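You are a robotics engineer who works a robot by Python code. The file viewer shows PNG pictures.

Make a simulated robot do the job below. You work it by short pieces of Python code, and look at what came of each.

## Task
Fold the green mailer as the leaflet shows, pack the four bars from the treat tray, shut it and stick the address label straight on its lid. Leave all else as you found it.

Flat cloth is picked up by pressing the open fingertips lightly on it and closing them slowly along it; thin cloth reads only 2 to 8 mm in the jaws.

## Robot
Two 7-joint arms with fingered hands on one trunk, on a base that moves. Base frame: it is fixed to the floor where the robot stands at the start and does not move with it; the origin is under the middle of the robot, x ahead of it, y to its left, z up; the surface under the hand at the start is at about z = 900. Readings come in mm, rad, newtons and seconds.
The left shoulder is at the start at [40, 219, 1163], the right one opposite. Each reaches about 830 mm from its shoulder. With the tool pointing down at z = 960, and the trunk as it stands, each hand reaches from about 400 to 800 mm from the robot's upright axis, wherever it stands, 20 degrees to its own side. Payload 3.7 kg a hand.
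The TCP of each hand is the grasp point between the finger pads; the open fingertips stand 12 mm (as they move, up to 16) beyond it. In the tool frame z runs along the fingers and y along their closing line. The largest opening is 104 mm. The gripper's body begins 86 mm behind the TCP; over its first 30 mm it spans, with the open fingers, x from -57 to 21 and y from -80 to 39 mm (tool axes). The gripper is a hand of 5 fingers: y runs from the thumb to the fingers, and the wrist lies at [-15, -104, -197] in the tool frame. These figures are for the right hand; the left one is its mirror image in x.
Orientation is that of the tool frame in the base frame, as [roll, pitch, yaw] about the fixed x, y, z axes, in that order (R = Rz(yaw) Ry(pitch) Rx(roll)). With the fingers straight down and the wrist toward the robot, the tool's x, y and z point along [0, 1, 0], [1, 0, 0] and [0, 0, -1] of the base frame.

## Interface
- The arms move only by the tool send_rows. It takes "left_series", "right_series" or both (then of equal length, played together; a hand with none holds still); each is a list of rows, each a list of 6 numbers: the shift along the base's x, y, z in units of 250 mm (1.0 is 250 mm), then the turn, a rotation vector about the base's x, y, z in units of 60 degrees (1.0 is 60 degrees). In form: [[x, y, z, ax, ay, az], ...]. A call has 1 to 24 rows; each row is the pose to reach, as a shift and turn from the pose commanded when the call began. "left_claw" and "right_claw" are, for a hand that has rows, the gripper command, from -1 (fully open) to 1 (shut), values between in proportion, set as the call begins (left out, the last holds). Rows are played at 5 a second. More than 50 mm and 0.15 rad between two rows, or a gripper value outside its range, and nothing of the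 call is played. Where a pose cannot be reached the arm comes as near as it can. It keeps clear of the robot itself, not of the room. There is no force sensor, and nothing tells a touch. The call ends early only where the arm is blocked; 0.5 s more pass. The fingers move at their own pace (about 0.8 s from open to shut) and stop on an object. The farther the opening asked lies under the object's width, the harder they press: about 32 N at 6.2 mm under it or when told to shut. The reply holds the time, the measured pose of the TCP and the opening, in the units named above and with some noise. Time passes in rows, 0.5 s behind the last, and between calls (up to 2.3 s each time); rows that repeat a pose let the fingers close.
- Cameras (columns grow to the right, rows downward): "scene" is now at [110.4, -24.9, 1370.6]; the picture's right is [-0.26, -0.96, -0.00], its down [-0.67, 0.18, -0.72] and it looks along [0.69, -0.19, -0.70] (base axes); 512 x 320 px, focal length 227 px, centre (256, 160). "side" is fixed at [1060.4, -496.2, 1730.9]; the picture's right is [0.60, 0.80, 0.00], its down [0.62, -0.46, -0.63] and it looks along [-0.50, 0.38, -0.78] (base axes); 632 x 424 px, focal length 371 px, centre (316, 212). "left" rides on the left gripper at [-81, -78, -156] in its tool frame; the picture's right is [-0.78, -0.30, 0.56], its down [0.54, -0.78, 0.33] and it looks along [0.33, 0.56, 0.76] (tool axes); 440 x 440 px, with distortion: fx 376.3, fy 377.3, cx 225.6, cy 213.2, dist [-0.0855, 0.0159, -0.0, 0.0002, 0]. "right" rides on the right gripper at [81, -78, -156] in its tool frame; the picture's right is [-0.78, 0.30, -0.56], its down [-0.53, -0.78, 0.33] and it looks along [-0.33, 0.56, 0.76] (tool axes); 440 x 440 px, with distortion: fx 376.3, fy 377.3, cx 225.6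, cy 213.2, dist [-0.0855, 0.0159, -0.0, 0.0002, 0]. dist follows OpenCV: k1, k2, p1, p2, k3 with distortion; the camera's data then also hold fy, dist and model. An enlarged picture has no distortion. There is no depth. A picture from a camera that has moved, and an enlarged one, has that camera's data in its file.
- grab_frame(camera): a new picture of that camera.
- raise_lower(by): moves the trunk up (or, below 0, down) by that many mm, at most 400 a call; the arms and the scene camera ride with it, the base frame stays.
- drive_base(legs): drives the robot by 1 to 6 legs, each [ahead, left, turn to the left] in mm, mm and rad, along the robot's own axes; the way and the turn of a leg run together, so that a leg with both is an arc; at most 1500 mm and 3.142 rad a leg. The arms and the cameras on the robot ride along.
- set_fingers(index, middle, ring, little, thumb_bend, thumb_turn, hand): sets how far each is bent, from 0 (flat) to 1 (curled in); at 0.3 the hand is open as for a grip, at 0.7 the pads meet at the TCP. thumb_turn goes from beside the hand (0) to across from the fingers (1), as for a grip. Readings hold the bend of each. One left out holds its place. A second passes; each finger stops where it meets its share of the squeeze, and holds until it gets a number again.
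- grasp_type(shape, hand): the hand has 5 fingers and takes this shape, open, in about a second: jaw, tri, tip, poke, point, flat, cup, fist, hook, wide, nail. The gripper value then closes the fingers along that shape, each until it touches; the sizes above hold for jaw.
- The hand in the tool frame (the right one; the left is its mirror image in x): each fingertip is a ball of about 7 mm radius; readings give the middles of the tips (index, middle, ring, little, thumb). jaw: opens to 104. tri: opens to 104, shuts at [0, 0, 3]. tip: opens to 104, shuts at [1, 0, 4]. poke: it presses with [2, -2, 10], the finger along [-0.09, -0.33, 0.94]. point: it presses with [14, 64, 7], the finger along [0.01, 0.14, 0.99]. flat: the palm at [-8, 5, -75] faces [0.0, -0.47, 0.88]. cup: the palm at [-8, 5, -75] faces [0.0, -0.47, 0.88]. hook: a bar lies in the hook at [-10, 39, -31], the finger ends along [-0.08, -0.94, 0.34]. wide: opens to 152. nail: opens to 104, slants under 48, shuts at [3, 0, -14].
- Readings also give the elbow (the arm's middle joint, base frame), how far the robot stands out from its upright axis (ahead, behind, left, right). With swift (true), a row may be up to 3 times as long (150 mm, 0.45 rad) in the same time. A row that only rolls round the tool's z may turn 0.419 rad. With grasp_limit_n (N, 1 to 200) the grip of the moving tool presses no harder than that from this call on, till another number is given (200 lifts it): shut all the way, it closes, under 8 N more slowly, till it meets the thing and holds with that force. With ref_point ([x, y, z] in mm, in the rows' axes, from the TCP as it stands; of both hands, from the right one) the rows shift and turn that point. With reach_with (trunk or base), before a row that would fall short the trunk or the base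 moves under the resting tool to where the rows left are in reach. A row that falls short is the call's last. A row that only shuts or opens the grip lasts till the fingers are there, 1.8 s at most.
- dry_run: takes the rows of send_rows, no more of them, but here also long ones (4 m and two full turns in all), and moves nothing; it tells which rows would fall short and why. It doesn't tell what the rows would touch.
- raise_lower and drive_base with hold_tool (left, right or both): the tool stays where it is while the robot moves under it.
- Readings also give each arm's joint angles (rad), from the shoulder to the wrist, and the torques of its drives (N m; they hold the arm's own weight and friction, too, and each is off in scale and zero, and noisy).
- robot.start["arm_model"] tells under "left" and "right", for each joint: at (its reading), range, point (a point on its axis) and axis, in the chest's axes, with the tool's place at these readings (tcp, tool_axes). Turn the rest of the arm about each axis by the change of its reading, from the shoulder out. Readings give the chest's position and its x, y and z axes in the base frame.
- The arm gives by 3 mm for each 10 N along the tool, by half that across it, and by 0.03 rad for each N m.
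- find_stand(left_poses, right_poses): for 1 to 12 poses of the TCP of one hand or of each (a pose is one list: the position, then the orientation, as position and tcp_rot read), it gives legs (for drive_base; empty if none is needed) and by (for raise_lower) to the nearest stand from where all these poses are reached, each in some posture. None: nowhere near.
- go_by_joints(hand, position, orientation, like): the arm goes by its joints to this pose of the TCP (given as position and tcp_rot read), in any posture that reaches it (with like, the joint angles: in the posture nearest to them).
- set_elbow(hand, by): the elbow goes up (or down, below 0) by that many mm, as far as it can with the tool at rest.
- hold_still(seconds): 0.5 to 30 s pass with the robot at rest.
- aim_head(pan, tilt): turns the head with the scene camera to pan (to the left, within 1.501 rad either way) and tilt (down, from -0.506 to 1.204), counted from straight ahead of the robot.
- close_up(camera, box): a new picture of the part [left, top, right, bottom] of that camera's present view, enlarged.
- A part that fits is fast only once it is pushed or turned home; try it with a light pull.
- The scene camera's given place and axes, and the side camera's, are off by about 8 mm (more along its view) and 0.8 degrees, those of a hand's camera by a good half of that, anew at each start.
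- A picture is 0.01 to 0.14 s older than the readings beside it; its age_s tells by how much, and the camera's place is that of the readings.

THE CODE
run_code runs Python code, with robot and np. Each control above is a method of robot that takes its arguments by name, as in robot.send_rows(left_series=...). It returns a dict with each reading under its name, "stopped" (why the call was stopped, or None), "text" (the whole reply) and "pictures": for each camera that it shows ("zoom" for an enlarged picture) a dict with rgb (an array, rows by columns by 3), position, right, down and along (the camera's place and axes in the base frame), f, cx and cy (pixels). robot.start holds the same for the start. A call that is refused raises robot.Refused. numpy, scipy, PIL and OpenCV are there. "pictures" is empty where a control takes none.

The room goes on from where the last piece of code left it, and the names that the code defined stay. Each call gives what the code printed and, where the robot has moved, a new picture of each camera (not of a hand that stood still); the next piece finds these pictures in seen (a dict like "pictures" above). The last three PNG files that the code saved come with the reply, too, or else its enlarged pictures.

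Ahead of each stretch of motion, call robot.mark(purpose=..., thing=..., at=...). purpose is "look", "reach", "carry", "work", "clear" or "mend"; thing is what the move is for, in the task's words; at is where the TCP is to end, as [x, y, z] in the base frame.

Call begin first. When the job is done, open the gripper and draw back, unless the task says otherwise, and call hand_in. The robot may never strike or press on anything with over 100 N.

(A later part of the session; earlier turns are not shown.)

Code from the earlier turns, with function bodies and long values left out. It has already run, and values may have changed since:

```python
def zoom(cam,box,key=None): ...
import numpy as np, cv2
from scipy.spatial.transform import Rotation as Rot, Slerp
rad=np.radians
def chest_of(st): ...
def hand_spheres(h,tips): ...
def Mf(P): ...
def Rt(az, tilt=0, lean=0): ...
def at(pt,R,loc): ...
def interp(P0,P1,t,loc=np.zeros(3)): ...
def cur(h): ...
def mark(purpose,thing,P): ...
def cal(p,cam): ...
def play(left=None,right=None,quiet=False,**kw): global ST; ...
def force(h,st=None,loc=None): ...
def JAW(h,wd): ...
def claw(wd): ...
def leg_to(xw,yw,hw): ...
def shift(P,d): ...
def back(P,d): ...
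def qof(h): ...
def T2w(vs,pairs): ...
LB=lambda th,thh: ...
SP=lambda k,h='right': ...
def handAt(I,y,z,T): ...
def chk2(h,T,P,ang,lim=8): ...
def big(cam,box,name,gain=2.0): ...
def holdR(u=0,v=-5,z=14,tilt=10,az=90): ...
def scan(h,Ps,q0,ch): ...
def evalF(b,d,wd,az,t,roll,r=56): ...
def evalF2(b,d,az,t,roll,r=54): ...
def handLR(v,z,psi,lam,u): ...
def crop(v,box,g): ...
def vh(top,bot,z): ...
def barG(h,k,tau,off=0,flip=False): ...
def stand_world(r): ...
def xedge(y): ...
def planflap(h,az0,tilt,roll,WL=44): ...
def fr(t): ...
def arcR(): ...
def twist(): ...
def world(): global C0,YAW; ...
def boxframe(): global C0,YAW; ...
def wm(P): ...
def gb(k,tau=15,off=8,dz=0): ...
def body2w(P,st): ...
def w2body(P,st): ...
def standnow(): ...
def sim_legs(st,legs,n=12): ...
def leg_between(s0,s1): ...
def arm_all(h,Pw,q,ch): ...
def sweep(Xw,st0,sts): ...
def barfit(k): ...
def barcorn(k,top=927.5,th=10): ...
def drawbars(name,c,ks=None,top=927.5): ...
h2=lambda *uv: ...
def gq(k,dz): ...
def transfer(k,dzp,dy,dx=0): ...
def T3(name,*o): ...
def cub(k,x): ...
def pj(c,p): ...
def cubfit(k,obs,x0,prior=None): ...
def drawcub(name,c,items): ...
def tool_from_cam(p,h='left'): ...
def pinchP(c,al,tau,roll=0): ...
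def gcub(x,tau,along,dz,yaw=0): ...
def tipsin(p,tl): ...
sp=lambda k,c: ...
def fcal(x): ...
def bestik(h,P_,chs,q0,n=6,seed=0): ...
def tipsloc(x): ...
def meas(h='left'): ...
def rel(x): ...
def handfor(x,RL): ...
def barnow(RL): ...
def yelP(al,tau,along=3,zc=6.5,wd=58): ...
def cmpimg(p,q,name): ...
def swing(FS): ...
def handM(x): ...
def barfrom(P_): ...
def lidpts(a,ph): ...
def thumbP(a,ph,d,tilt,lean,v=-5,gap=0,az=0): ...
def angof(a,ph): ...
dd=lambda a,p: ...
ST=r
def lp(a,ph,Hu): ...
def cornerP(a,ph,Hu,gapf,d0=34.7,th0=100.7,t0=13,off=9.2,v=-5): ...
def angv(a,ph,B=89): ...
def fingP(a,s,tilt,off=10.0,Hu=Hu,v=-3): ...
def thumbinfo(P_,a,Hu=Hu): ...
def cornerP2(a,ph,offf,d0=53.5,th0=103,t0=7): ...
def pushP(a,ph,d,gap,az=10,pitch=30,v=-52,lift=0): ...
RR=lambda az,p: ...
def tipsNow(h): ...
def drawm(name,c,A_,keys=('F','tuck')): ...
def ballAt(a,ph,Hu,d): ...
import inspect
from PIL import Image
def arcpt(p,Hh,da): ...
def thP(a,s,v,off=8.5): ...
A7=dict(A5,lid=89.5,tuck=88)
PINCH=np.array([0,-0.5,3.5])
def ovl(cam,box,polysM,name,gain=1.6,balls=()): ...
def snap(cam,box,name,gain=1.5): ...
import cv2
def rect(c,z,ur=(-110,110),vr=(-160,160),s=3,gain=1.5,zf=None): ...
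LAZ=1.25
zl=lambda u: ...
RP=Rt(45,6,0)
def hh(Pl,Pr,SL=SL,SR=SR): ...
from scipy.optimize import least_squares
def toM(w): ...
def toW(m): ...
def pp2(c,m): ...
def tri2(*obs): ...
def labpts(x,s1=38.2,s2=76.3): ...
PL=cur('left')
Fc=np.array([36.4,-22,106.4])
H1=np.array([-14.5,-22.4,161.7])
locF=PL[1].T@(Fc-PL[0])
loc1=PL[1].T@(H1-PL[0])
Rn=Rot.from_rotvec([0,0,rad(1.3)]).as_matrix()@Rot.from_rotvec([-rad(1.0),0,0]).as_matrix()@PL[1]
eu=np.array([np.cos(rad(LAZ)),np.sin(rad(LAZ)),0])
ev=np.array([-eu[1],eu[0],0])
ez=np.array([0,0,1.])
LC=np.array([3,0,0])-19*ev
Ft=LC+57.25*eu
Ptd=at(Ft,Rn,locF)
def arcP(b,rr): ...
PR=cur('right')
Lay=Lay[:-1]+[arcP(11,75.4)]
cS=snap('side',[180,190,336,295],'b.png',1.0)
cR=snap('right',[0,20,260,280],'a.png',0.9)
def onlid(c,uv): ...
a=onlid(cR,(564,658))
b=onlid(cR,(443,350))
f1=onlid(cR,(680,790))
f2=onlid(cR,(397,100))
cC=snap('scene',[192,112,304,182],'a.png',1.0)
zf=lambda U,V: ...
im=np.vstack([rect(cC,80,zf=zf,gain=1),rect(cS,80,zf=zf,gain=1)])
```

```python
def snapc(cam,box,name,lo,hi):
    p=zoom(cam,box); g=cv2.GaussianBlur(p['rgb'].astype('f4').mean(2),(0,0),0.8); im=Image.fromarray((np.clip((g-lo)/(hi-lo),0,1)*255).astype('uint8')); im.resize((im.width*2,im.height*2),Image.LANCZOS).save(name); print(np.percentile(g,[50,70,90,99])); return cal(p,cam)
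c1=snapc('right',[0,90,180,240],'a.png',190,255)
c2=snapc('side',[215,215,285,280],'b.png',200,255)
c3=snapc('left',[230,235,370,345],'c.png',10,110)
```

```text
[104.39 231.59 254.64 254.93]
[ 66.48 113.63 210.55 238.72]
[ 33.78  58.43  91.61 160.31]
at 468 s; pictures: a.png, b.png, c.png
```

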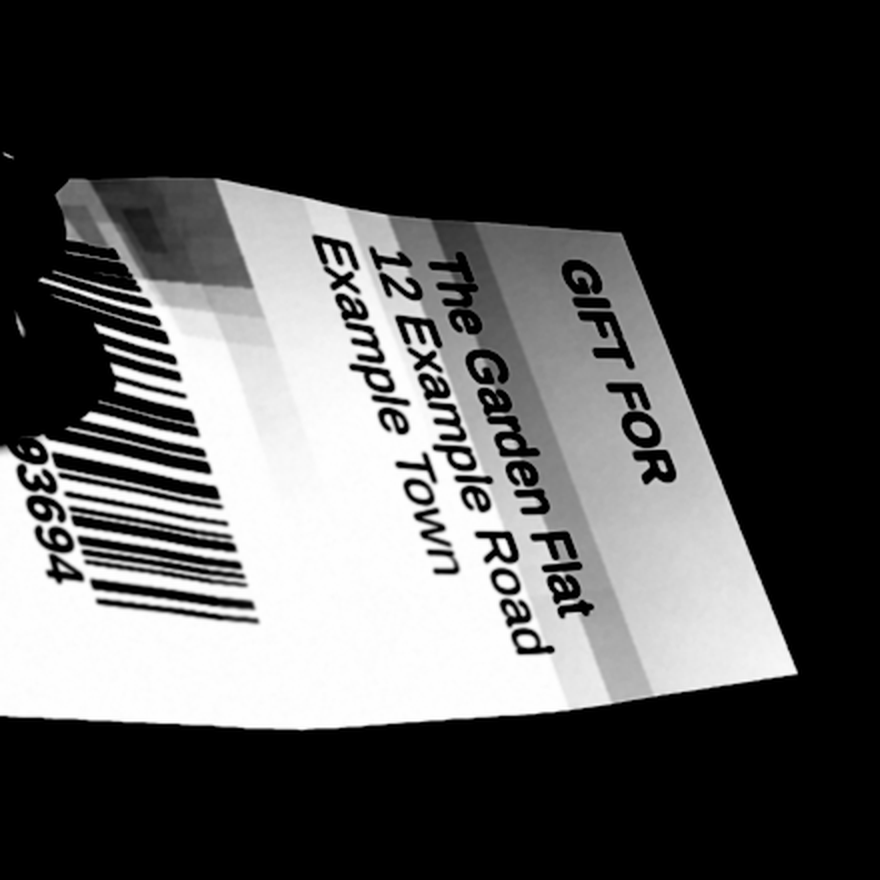

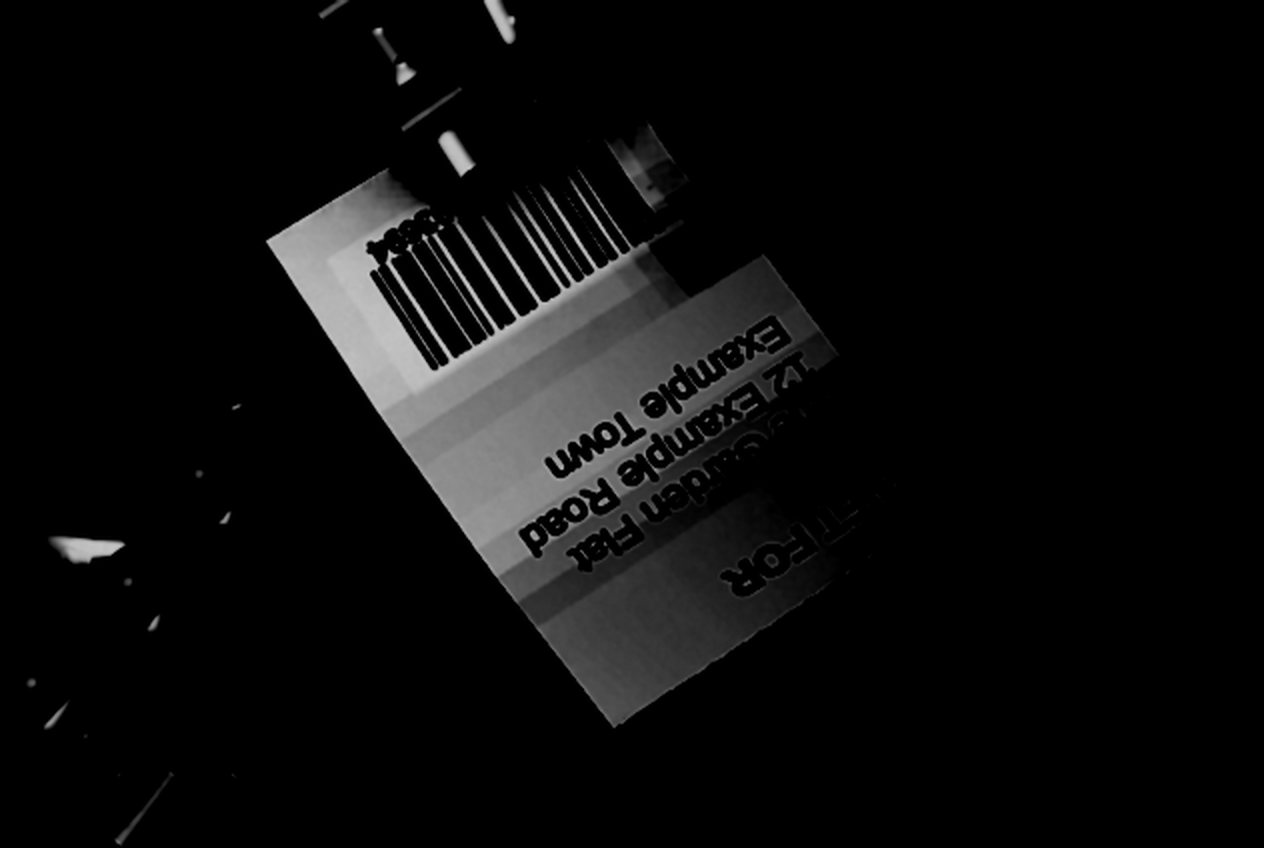

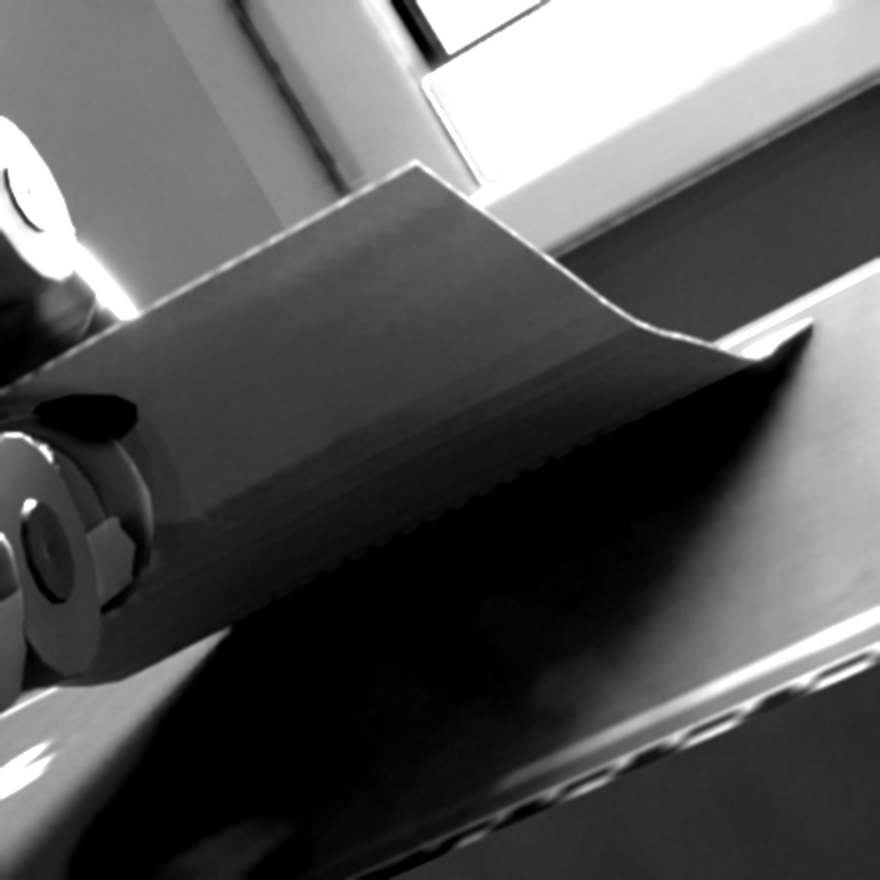

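```python
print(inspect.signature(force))
LC2=np.array([-1.5,-18.6,0])
BEAK=np.array([-1.5,1.5,0])
def dabP(i,j,h):  # i: +1 far, 0, -1 near ; j: +1 left .. ; h: TCP height over the lid
    p=LC2+38.2*i*eu+25.4*j*ev; p[2]=zl(p[0])+h; return at(p,RP,BEAK)
PR=cur('right')
Rs=[(np.array([36,-85,130.]),RP),(np.array([36,-48,118.]),RP),dabP(1,0,28),dabP(1,0,18),dabP(1,0,12),dabP(1,0,8.5)]
print([hh(cur('left'),P_) for P_ in Rs]); print(scan('right',Rs,qof('right'),chest_of(ST))[0])
ST0=ST
mark('work','address label',Rs[-1])
play(right=Rs)
print(ST0['right_joint torques'],ST['right_joint torques']); print(ST['right_fingertips'])
cS=snap('side',[180,190,336,295],'b.png',1.0)
cL=snap('left',[200,150,440,390],'c.png',1.8)
```

```text
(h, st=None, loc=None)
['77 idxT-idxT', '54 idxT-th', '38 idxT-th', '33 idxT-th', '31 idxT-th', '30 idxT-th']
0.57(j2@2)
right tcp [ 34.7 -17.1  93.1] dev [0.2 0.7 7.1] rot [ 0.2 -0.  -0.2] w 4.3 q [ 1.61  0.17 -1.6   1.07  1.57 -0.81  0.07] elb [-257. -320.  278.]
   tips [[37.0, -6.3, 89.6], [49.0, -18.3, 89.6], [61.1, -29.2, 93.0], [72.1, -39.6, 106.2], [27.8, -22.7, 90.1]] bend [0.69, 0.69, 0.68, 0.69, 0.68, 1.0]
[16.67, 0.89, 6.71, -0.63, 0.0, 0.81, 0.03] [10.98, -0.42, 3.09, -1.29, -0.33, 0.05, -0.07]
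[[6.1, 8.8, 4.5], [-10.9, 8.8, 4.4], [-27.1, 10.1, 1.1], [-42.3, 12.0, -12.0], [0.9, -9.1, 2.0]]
at 470 s; pictures: scene, right, side, b.png, c.png
```

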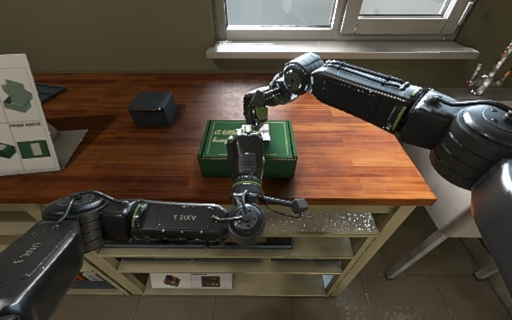

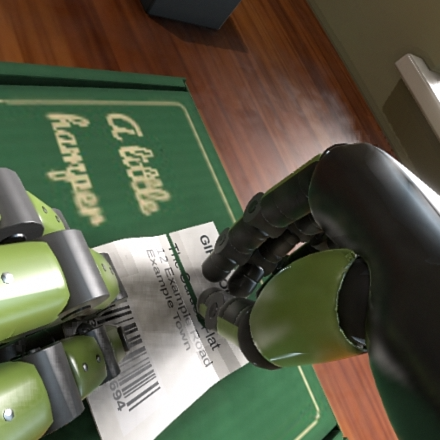

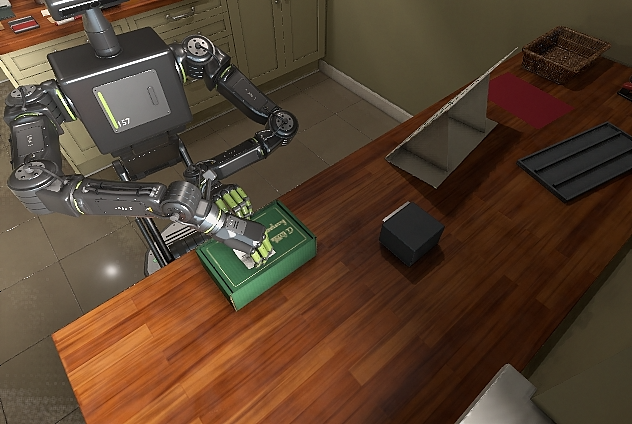

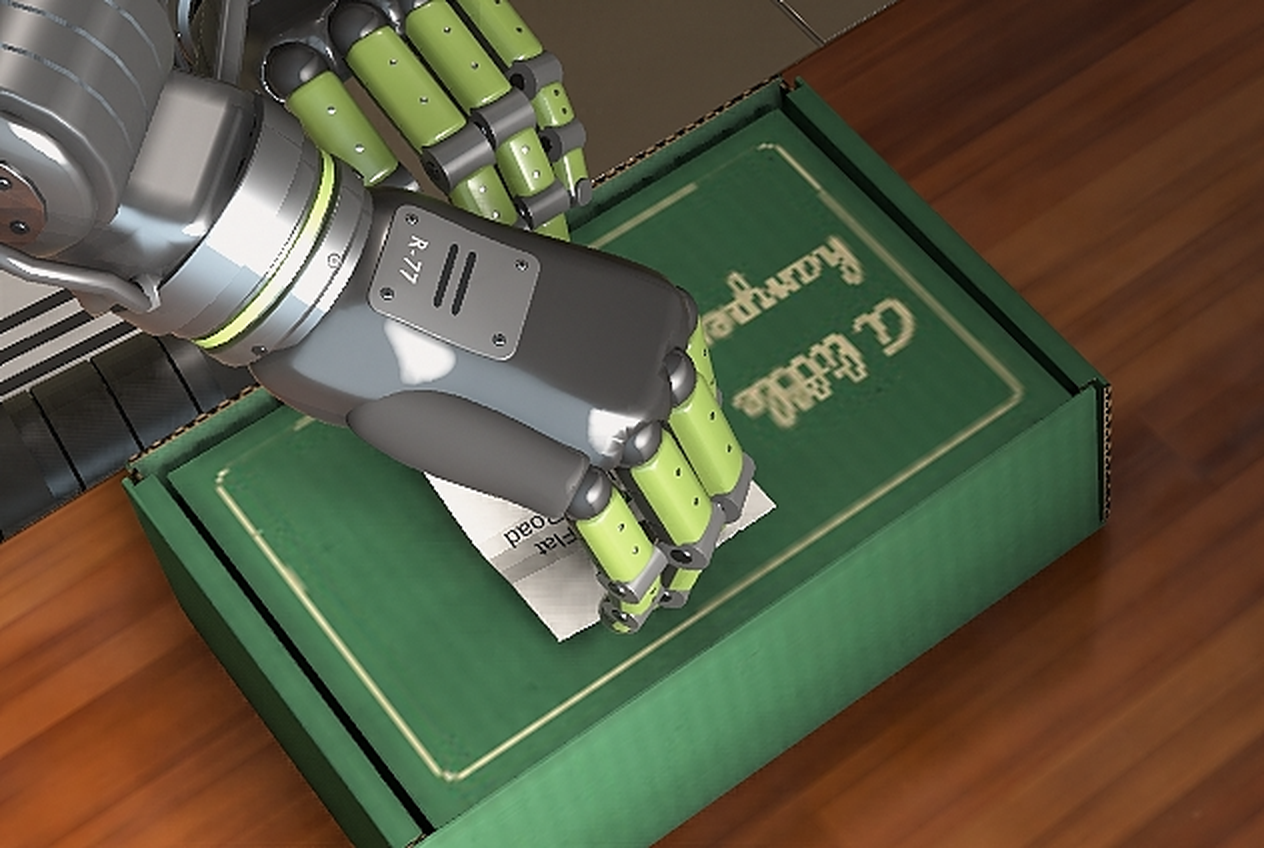

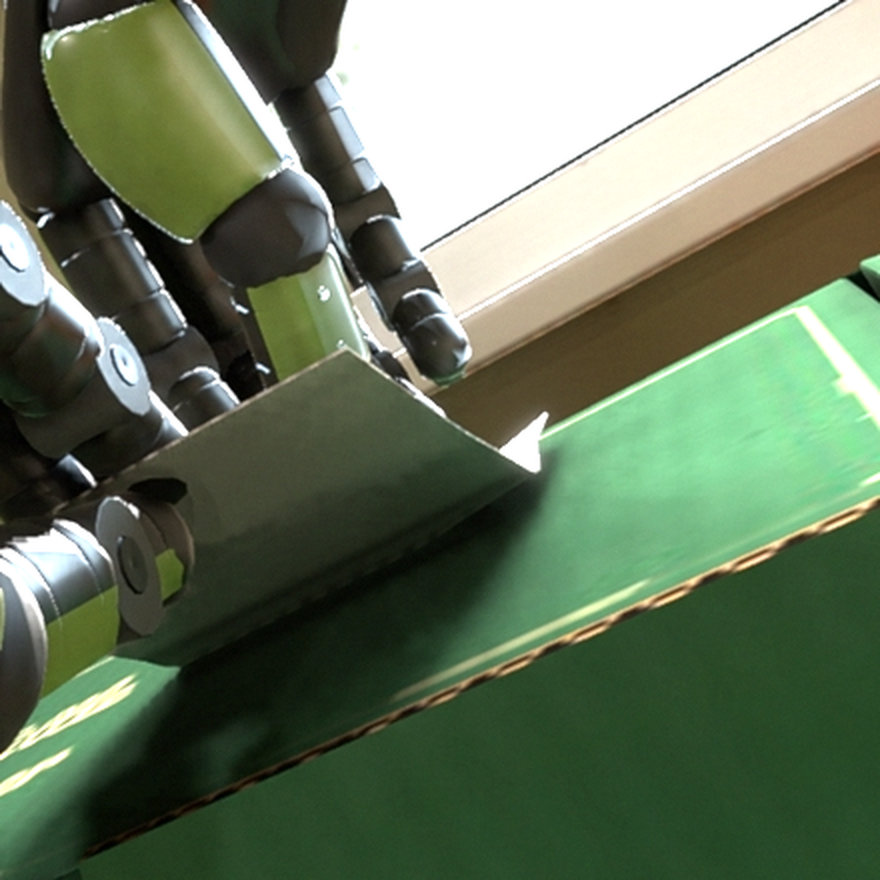

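```python
cR=snap('right',[60,190,310,440],'a.png',1.0)
cC=snap('scene',[225,110,290,151],'b.png',0.9)
r=robot.grab_frame(camera='right')
print(force('right'))
```

```text
right pushes with [  4.3   1.9 -10.3] dtau [-6.29 -0.51 -1.65 -1.06 -0.29 -0.73 -0.07]
None
at 470 s; pictures: a.png, b.png
```

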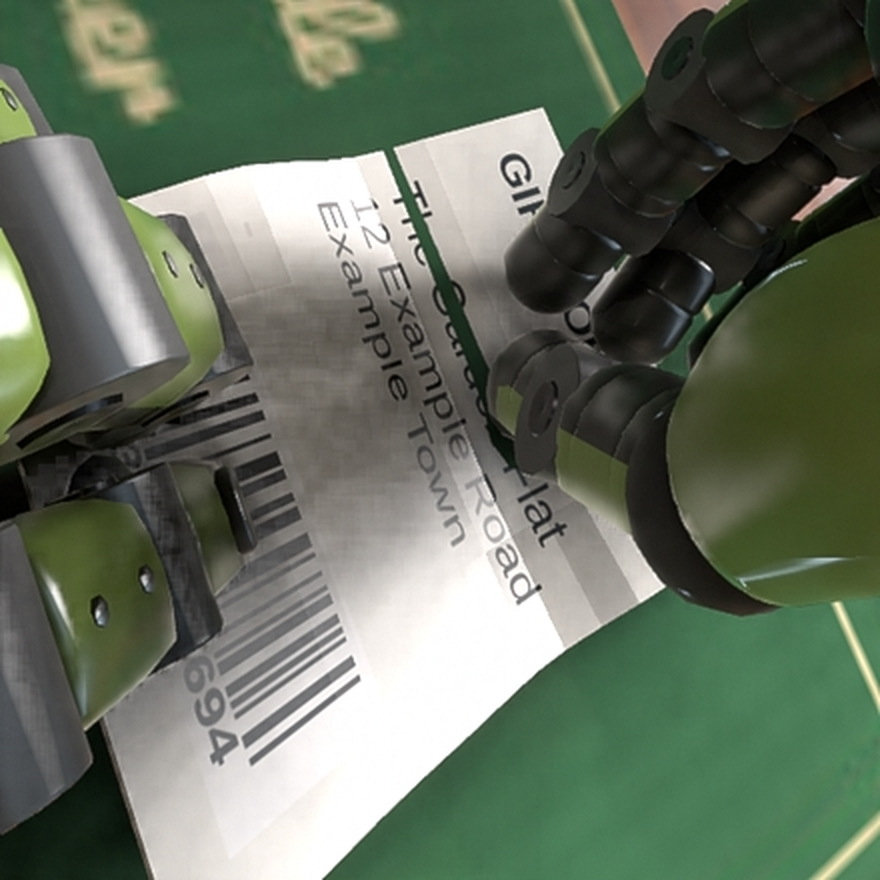

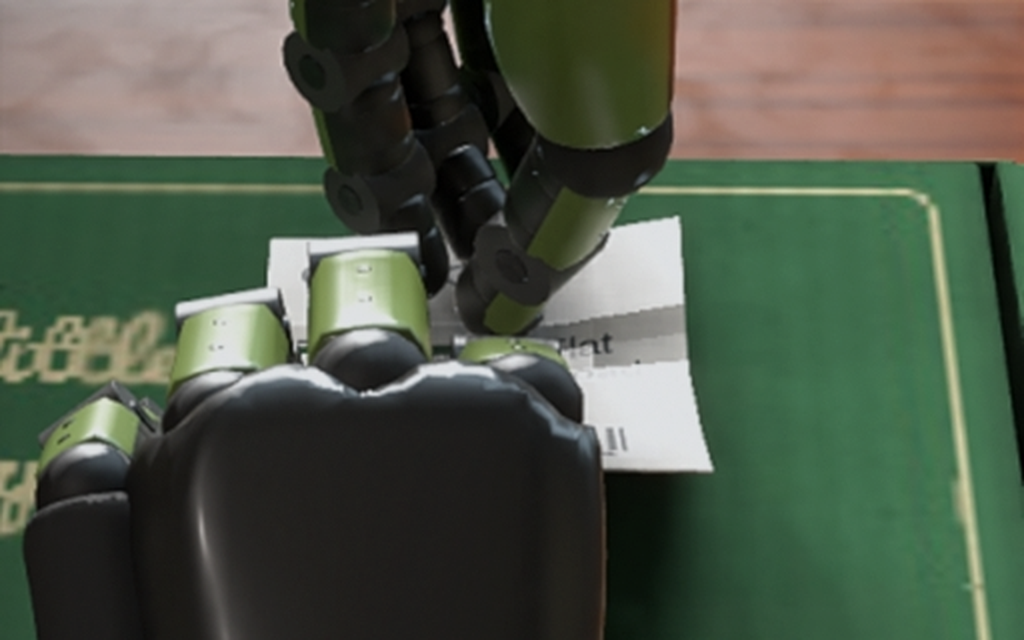

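```python
PL=cur('left')
Lout=[PL,shift(PL,[-14,0,1]),shift(PL,[-36,0,3]),shift(PL,[-58,12,10]),shift(PL,[-72,48,22]),shift(PL,[-78,92,32]),shift(PL,[-80,135,40]),shift(PL,[-80,160,43])]
print(scan('left',Lout,qof('left'),chest_of(ST))[0])
SL12=hand_spheres('left',JAW('left',12))
print([chk('left',12,P_,dict(A7,lid=90.5),10) for P_ in Lout])
print([hh(Lout[-1],dabP(-1,j,20)) for j in (-1,0,1)])
mark('clear','address label',Lout[-1])
play(left=Lout,left_claw=claw(12))
cR=snap('right',[20,170,290,440],'a.png',1.0)
cC=snap('scene',[210,110,300,166],'b.png',0.9)
```

```text
-2.31(j4@7)
[['F:th 6', 'lid:th 4', 'tuck:th 6'], ['F:th 5', 'lid:th 6', 'tuck:th 6'], ['F:th 10'], [], [], [], [], []]
['158 palm-cam', '133 palm-cam', '109 palm-cam']
left tcp [-125.7  143.5  155.8] dev [-1.9  0.9  1.9] rot [ 0.  -0.1  0.2] w 13.0 q [ 0.92  1.08 -1.49  2.5  -0.8  -1.55  1.64] elb [-392.  434.  168.]
   tips [[-116.2, 137.8, 166.1], [-117.7, 155.8, 166.0], [-120.3, 171.0, 166.7], [-132.7, 185.7, 173.8], [-129.4, 143.0, 141.1]] bend [0.65, 0.65, 0.66, 0.66, 0.65, 1.0]
at 474 s; pictures: scene, left, side, a.png, b.png
```

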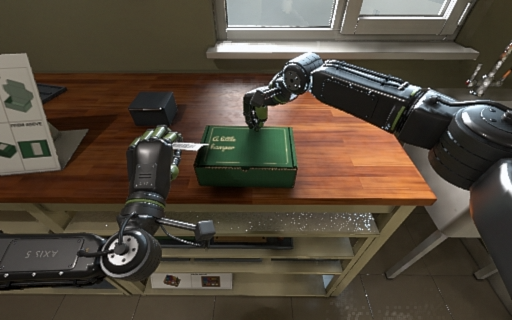

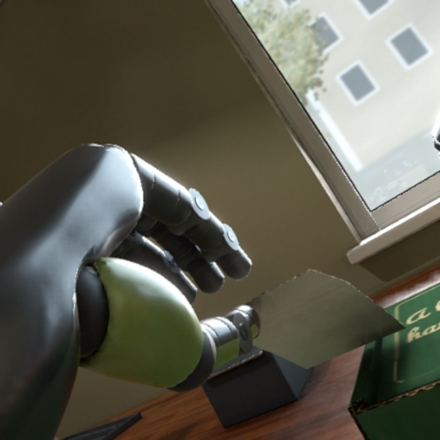

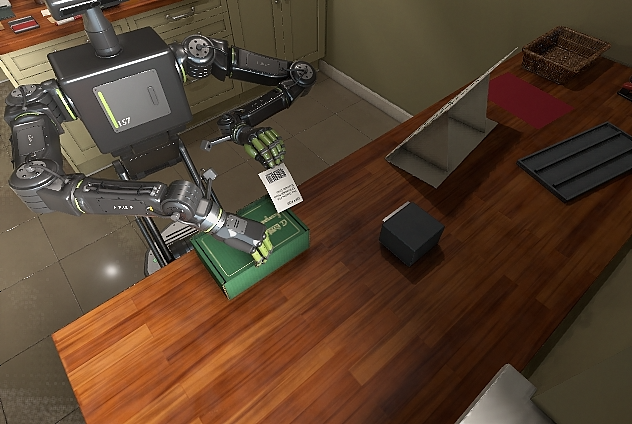

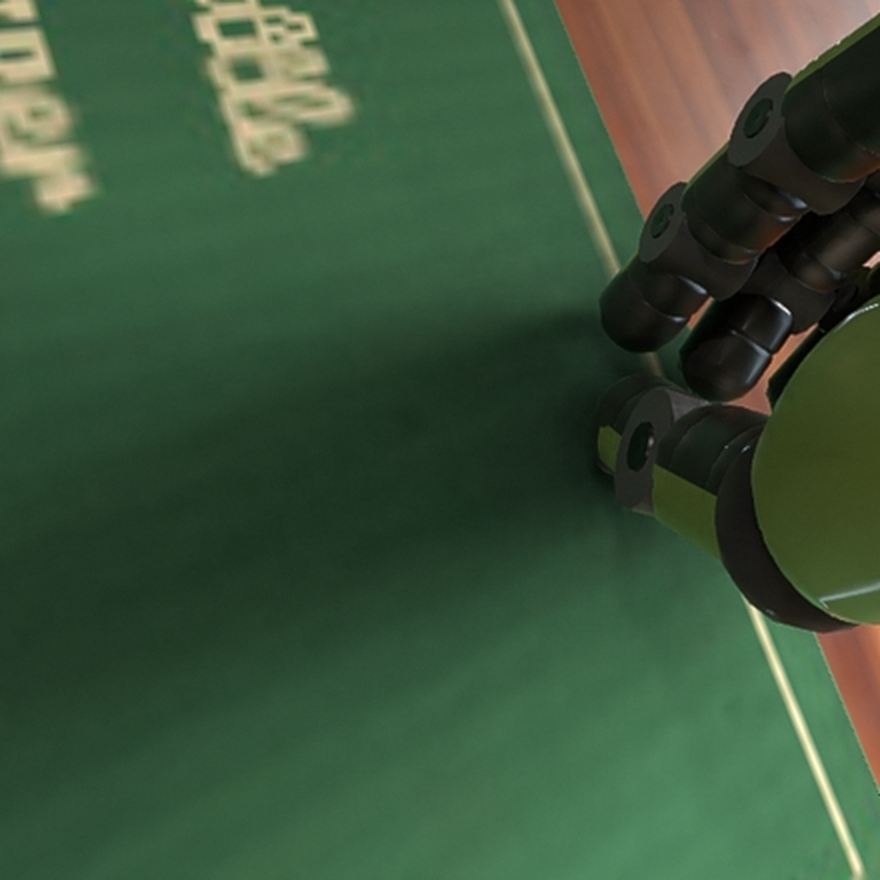

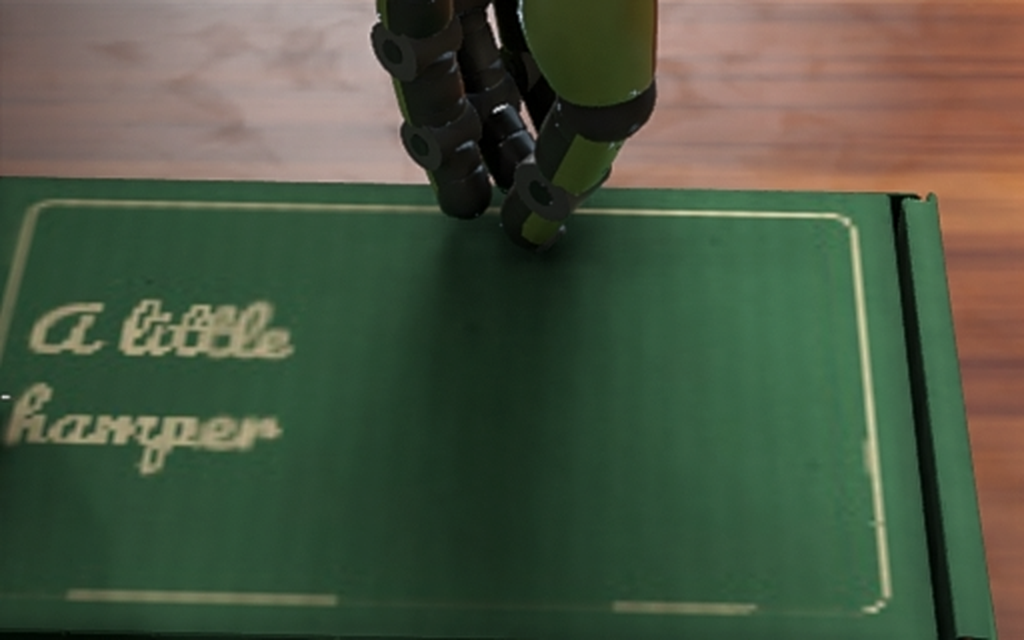

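```python
print(ST['time_s'], ST['stopped']); print(ST['text'][:600])
cL=snap('left',[180,200,420,440],'a.png',1.8)
cS=snap('side',[175,120,345,305],'b.png',1.1)
cC=snap('scene',[150,105,310,200],'c.png',1.2)
force('right')
```

```text
473.4 None
time_s: 473.4
left_position: [425.8, -174.4, 1055.8]
left_tcp_rot: [1.989, 0.017, 1.655]
left_grip_width: 13.0
left_shape: jaw
left_bend: [0.65, 0.65, 0.66, 0.66, 0.65, 1.0]
left_fingertips: [[-6.3, 13.1, 4.3], [11.7, 13.0, 3.7], [27.0, 13.1, 1.6], [42.2, 15.1, -12.1], [-0.1, -14.9, 2.6]]
left_joint angles: [0.922, 1.082, -1.487, 2.499, -0.801, -1.55, 1.644]
left_joint torques: [7.88, 4.77, 4.51, -0.42, -1.32, -0.33, 0.15]
left_elbow: [149.0, 106.4, 1067.6]
right_position: [591.0, -327.6, 994.0]
right_tcp_rot: [3.034, -0.002, 2.389]
right_grip_width: 4.2
right_shape: jaw
right_bend: [0.69, 0.6
right pushes with [  4.4   0.8 -11.2] dtau [-6.55  0.58 -2.93 -0.91 -0.49 -0.88 -0.17]
at 474 s; pictures: a.png, b.png, c.png
```

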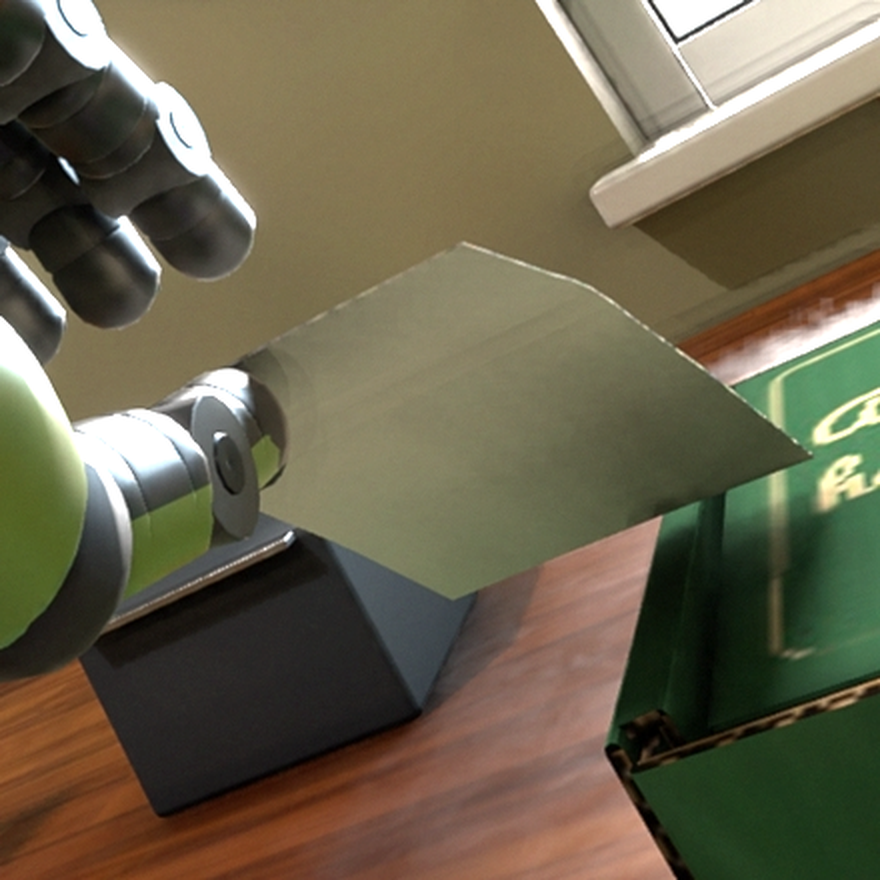

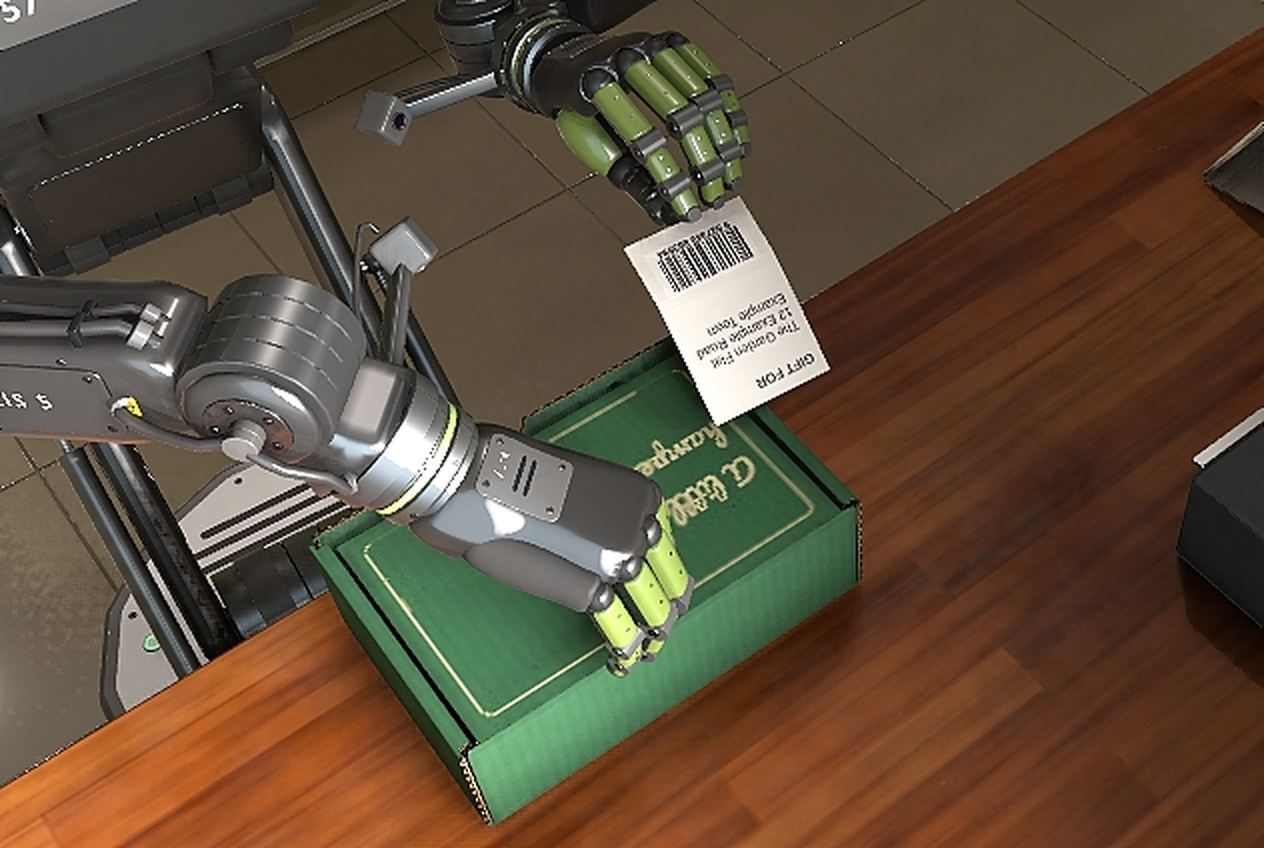

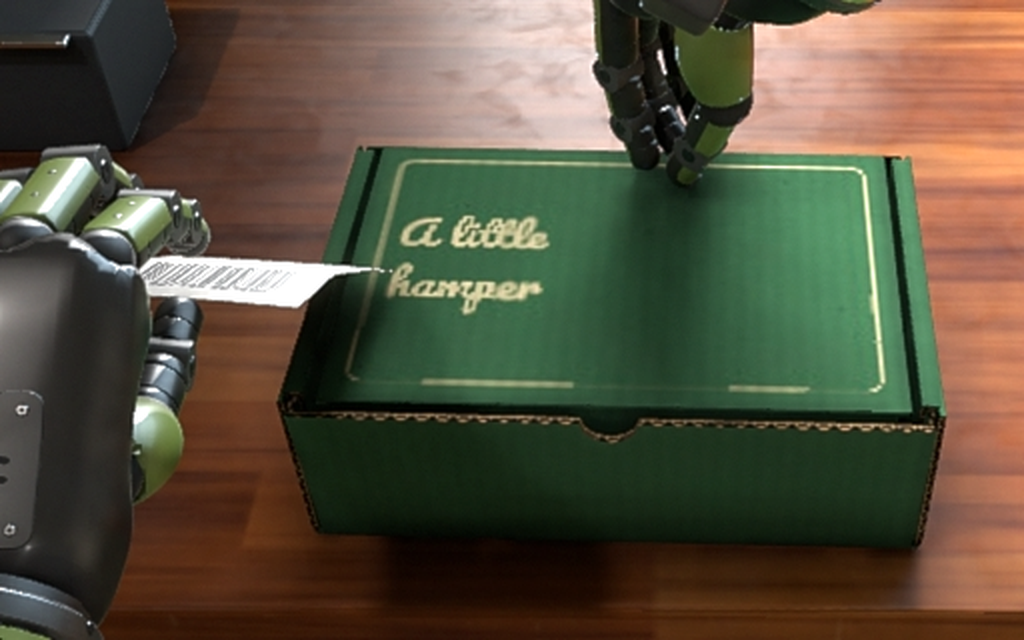

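```python
obs=[(cS,'NR',(624,248)),(cS,'NL',(740,196)),(cS,'FR',(716,424)),(cS,'FL',(830,370)),(cL,'NR',(462,242)),(cL,'1R',(590,285)),(cL,'FR',(812,455)),(cL,'FL',(455,598)),(cC,'NR',(297,308)),(cC,'FR',(392,271))]
r=least_squares(lambda x:np.concatenate([pp2(c,labpts(x)[k])-np.array(uv) for c,k,uv in obs]),[-125,143,150,1,20,0,15,2.]); print(r.x.round(1),r.fun.round(0))
xl=r.x; LP=labpts(xl)
PLm=Mf((np.array(ST['left_position']),Rot.from_euler('xyz',ST['left_tcp_rot']).as_matrix())); PL=cur('left'); print(PL[0],PLm[0])
for k,v_ in LP.items(): print(k,v_.round(1),(PLm[1].T@(v_-PLm[0])).round(1))
print('thumb',tipsNow('left')[4].round(1))
for nm,o in [('NR',((cS,(624,248)),(cL,(462,242)))),('FR',((cS,(716,424)),(cL,(812,455)))),('FL',((cS,(830,370)),(cL,(455,598))))]: print(nm,tri2(*o))
# box: printed frame corners
for nm,o in [('BR',((cS,(489,718)),(cC,(867,168)))),('BL',((cS,(816,511)),(cC,(400,158)))),('FR',((cS,(363,549)),(cC,(885,392))))]: print(nm,tri2(*o))
im=np.vstack([rect(cC,80,zf=lambda U,V: zl(U+25),gain=1.2,ur=(-135,85)),rect(cS,80,zf=lambda U,V: zl(U+25),gain=1.1,ur=(-135,85))]); Image.fromarray(im).save('c.png')
c3=snap('left',[205,270,295,360],'a.png',2.2)
c4=snap('side',[255,150,290,180],'b.png',1.2)
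```

```text
[-130.   139.6  148.4   -4.6   23.9    0.1   16.9   -0. ] [-2. -2. -1. -2. -1.  1. -1. -2. -1.  3. -1.  1.  1.  0. -3.  1.  4. -7.  6. -2.]
[-123.89  142.6   153.92] [-125.75  143.5   155.8 ]
NL [-126.9  177.6  148.5] [34.3 -6.   3.1]
NR [-133.1  101.6  148.4] [-41.4 -11.2  -5.2]
1L [-92.1 174.9 133. ] [30.1 -6.1 41.1]
1R [-98.3  98.8 132.9] [-45.6 -11.4  32.7]
2L [-63.4 172.6 108.1] [ 26.9 -17.3  77.4]
2R [-69.5  96.5 108. ] [-48.8 -22.5  69. ]
FL [-34.5 170.3  83.2] [ 23.6 -28.5 113.8]
FR [-40.7  94.2  83.1] [-52.  -33.7 105.4]
thumb [-129.4  143.   141.1]
NR (array([-131.4,  101.8,  148.6]), array([ 0.1, -0.2,  0.1,  0. ]))
FR (array([-40.7,  94.5,  83.2]), array([-1. ,  1. , -0.4,  0.1]))
FL (array([-33.2, 170.3,  82.7]), array([ 0. , -0.1,  0. ,  0. ]))
BR (array([  40.3, -100.4,   78.9]), array([-2.1,  1. , -2.1, -0.3]))
BL (array([ 39.7, 106.9,  78.7]), array([ 2.6, -2.3,  2.7,  0.9]))
FR (array([ -95.1, -100.7,   74.1]), array([-1.5,  0.6, -1.2, -0.2]))
at 474 s; pictures: c.png, a.png, b.png
```

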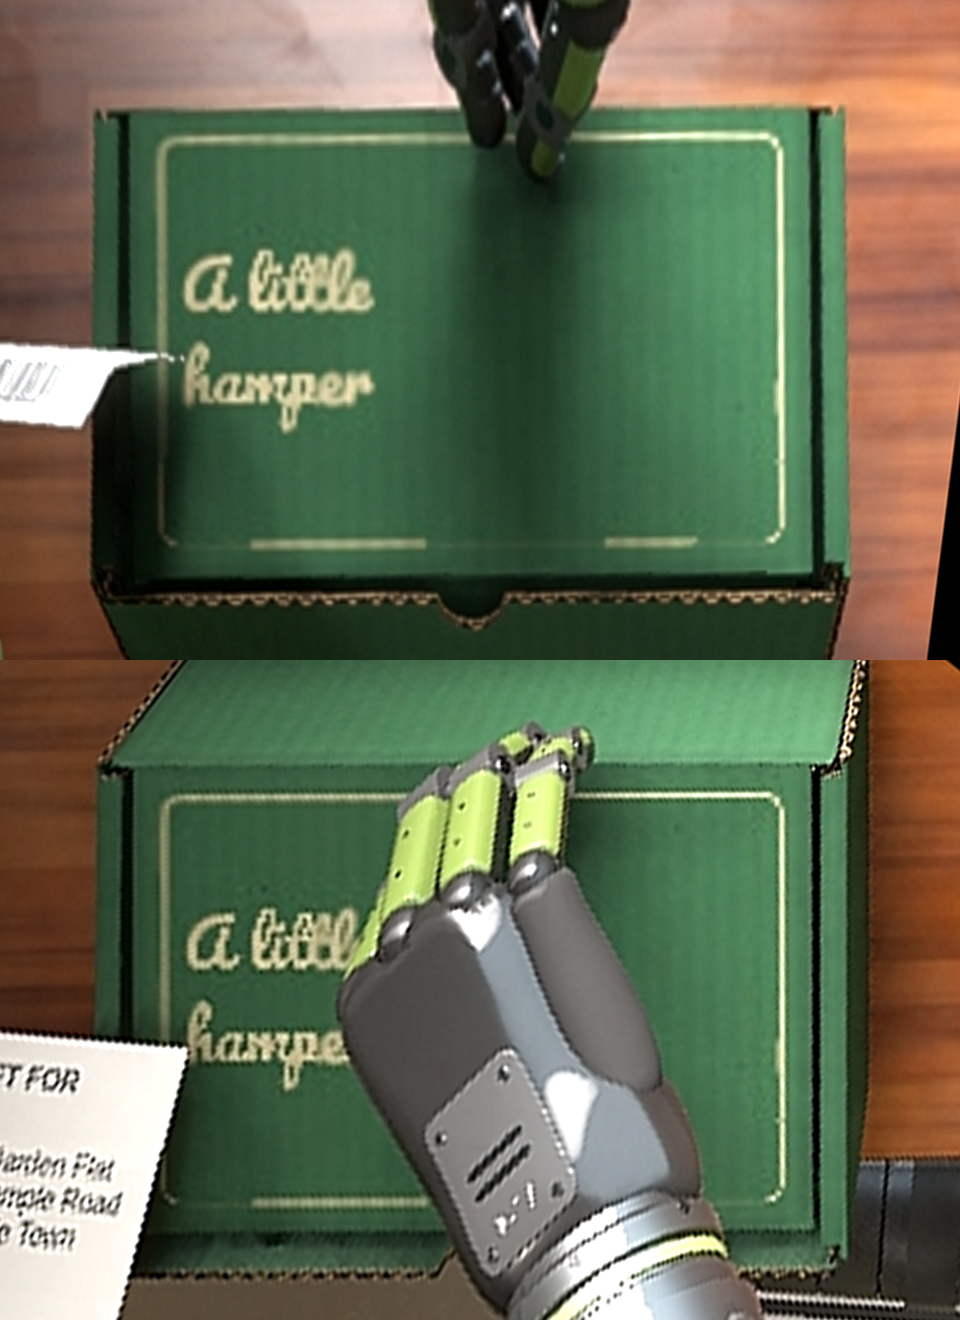

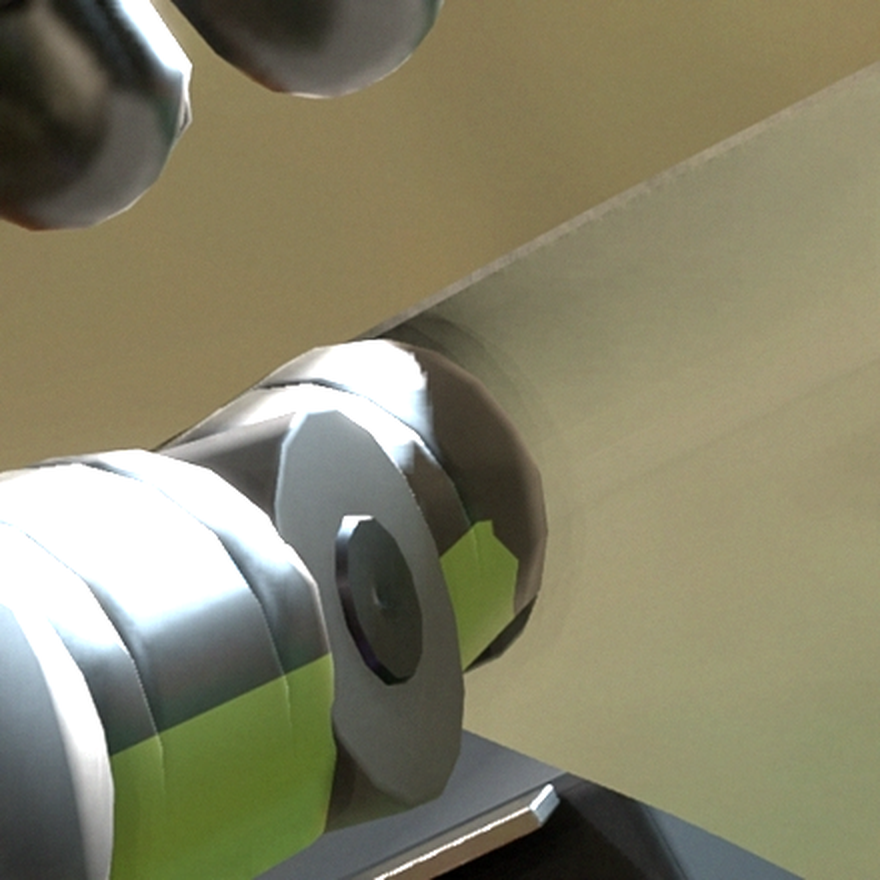

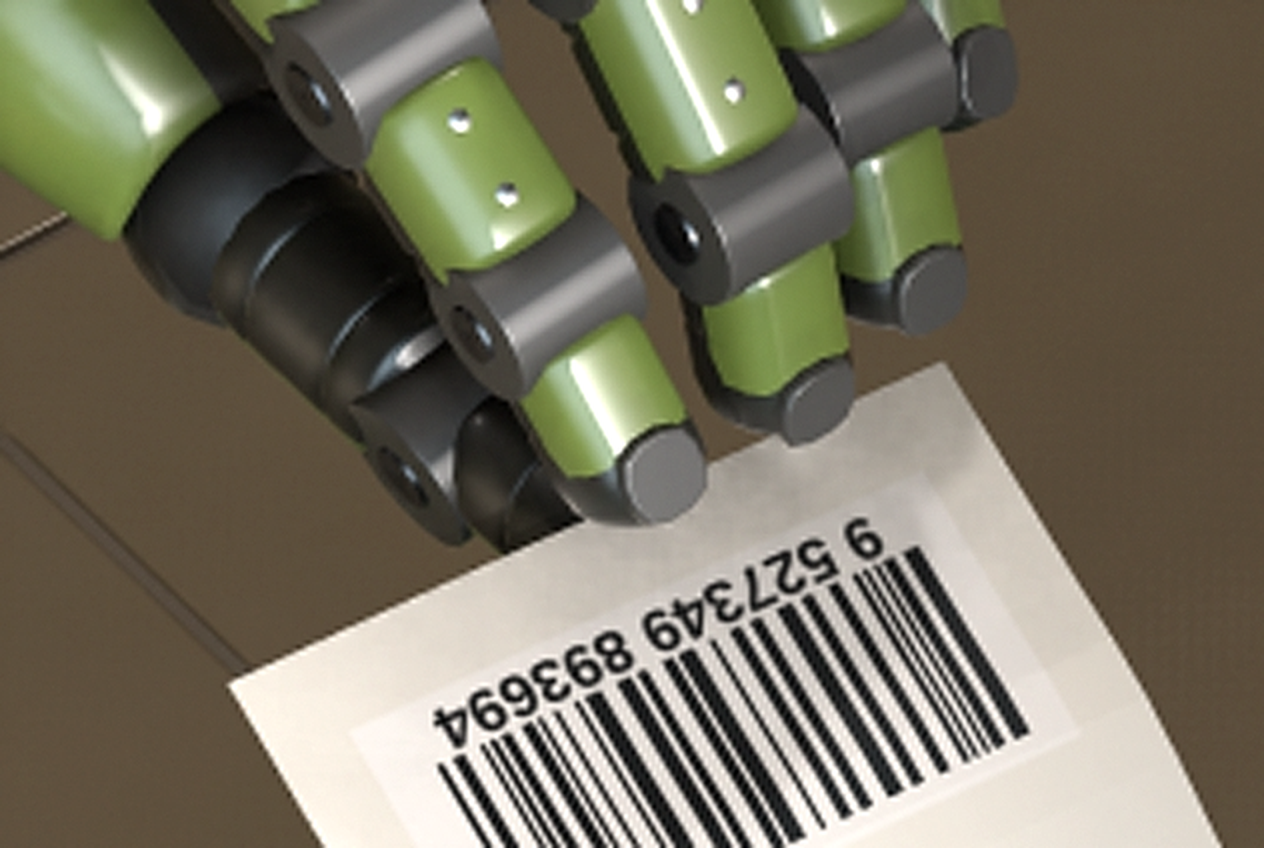

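```python
LAZ=0.15; eu=np.array([np.cos(rad(LAZ)),np.sin(rad(LAZ)),0]); ev=np.array([-eu[1],eu[0],0])
zl=lambda u: 78.8-(40-u)*0.035
LC2=np.array([-27.5,3.2,0])-19*ev; Ft=LC2+57.25*eu; Ft[2]=zl(Ft[0])+0.5
PL=cur('left')
def Rlab(yaw,pit,rol=0): return (Rot.from_rotvec([0,0,rad(yaw)])*Rot.from_rotvec([0,rad(pit),0])*Rot.from_rotvec([rad(rol),0,0])).as_matrix()
def attach(xl,PL):
    LP=labpts(xl); H1=(LP['1L']+LP['1R'])/2
    return Rlab(*xl[3:6]).T@PL[1], PL[1].T@(H1-PL[0])
Rrel,loc1=attach(xl,PL); print(loc1)
def layP(b,pit,rr=76.3,up=0): return at(Ft-rr*np.cos(rad(b))*eu+(rr*np.sin(rad(b))+up)*ez,Rlab(LAZ,pit)@Rrel,loc1)
# box model shifted for clearance tests
def chkB(h,wd,P_,lim=12): return chk(h,wd,(P_[0]+[30.5,-3.2,0],P_[1]),dict(A7,lid=91.5),lim)
Lay=[layP(41,24,up=8),layP(41,24,up=1),layP(35,26),layP(28,30),layP(21,35),layP(14,40),layP(8,44),layP(3,47),layP(0,49)]
for P_ in Lay: print(P_[0].round(1),chkB('left',13,P_))
s,qs=scan('left',Lay,qof('left'),chest_of(ST)); print(s,qs[-1].round(2))
SL13=hand_spheres('left',JAW('left',13))
for az,tl,ln in [(45,6,0),(60,6,0),(75,6,0),(75,6,10),(75,6,-10),(90,6,0),(90,6,10),(90,6,-10)]:
    RP=Rt(az,tl,ln)
    Pp=[dabP(i,j,12) for i,j in [(1,-1),(1,0),(1,1),(0,1),(0,0),(0,-1),(-1,-1),(-1,0),(-1,1)]]
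    s,qs=scan('right',[interp(cur('right'),Pp[0],t) for t in (.3,.6)]+Pp,qof('right'),chest_of(ST))
    print(az,tl,ln,RP[:,2].round(2),s,[hh(Lay[-1],P_,SL13) for P_ in Pp[2:6]])
```

```text
[-6.67 -7.69 34.54]
[-56.8 -12.4 158. ] []
[-56.8 -12.4 151. ] []
[-61.  -12.4 144.7] []
[-64.3 -12.4 138.7] []
[-65.9 -12.4 132.5] []
[-66.4 -12.4 125.6] []
[-65.9 -12.4 119.2] []
[-64.9 -12.4 113.6] []
[-63.9 -12.4 110.3] []
0.31(j6@0) [ 0.68  0.21 -0.92  2.07 -0.53 -1.64  0.91]
45 6 0 [ 0.07  0.07 -0.99] 0.56(j2@4) ['14 idx-th', '-17 idx-th', '-7 idx-th', '11 idxT-idx']
60 6 0 [ 0.05  0.09 -0.99] 0.53(j2@4) ['21 idx-th', '-17 idx-th', '1 idx-th', '6 idxT-idx']
75 6 0 [ 0.03  0.1  -0.99] 0.43(j2@4) ['30 idx-th', '-8 idx-th', '2 mid-idx', '2 idx-idx']
75 6 10 [-0.14  0.14 -0.98] 0.12(j4@4) ['38 idx-th', '-0 idxT-th', '7 midT-idx', '7 idxT-idx']
75 6 -10 [ 0.19  0.05 -0.98] 0.53(j2@4) ['21 palm-cam', '-15 idx-th', '-5 mid-palm', '-5 idx-idx']
90 6 0 [ 0.    0.1  -0.99] 0.10(j4@4) ['38 ring-idx', '2 idx-th', '-3 mid-idx', '-2 idx-idx']
90 6 10 [-0.17  0.1  -0.98] -15.98(j4@4) ['45 idxT-th', '8 idxT-th', '3 midT-idx', '3 idxT-idx']
90 6 -10 [ 0.17  0.1  -0.98] 0.44(j2@4) ['27 ring-palm', '-7 ring-palm', '-10 mid-idx', '-9 idx-idx']
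at 474 s; pictures: none, as the robot has not moved
```

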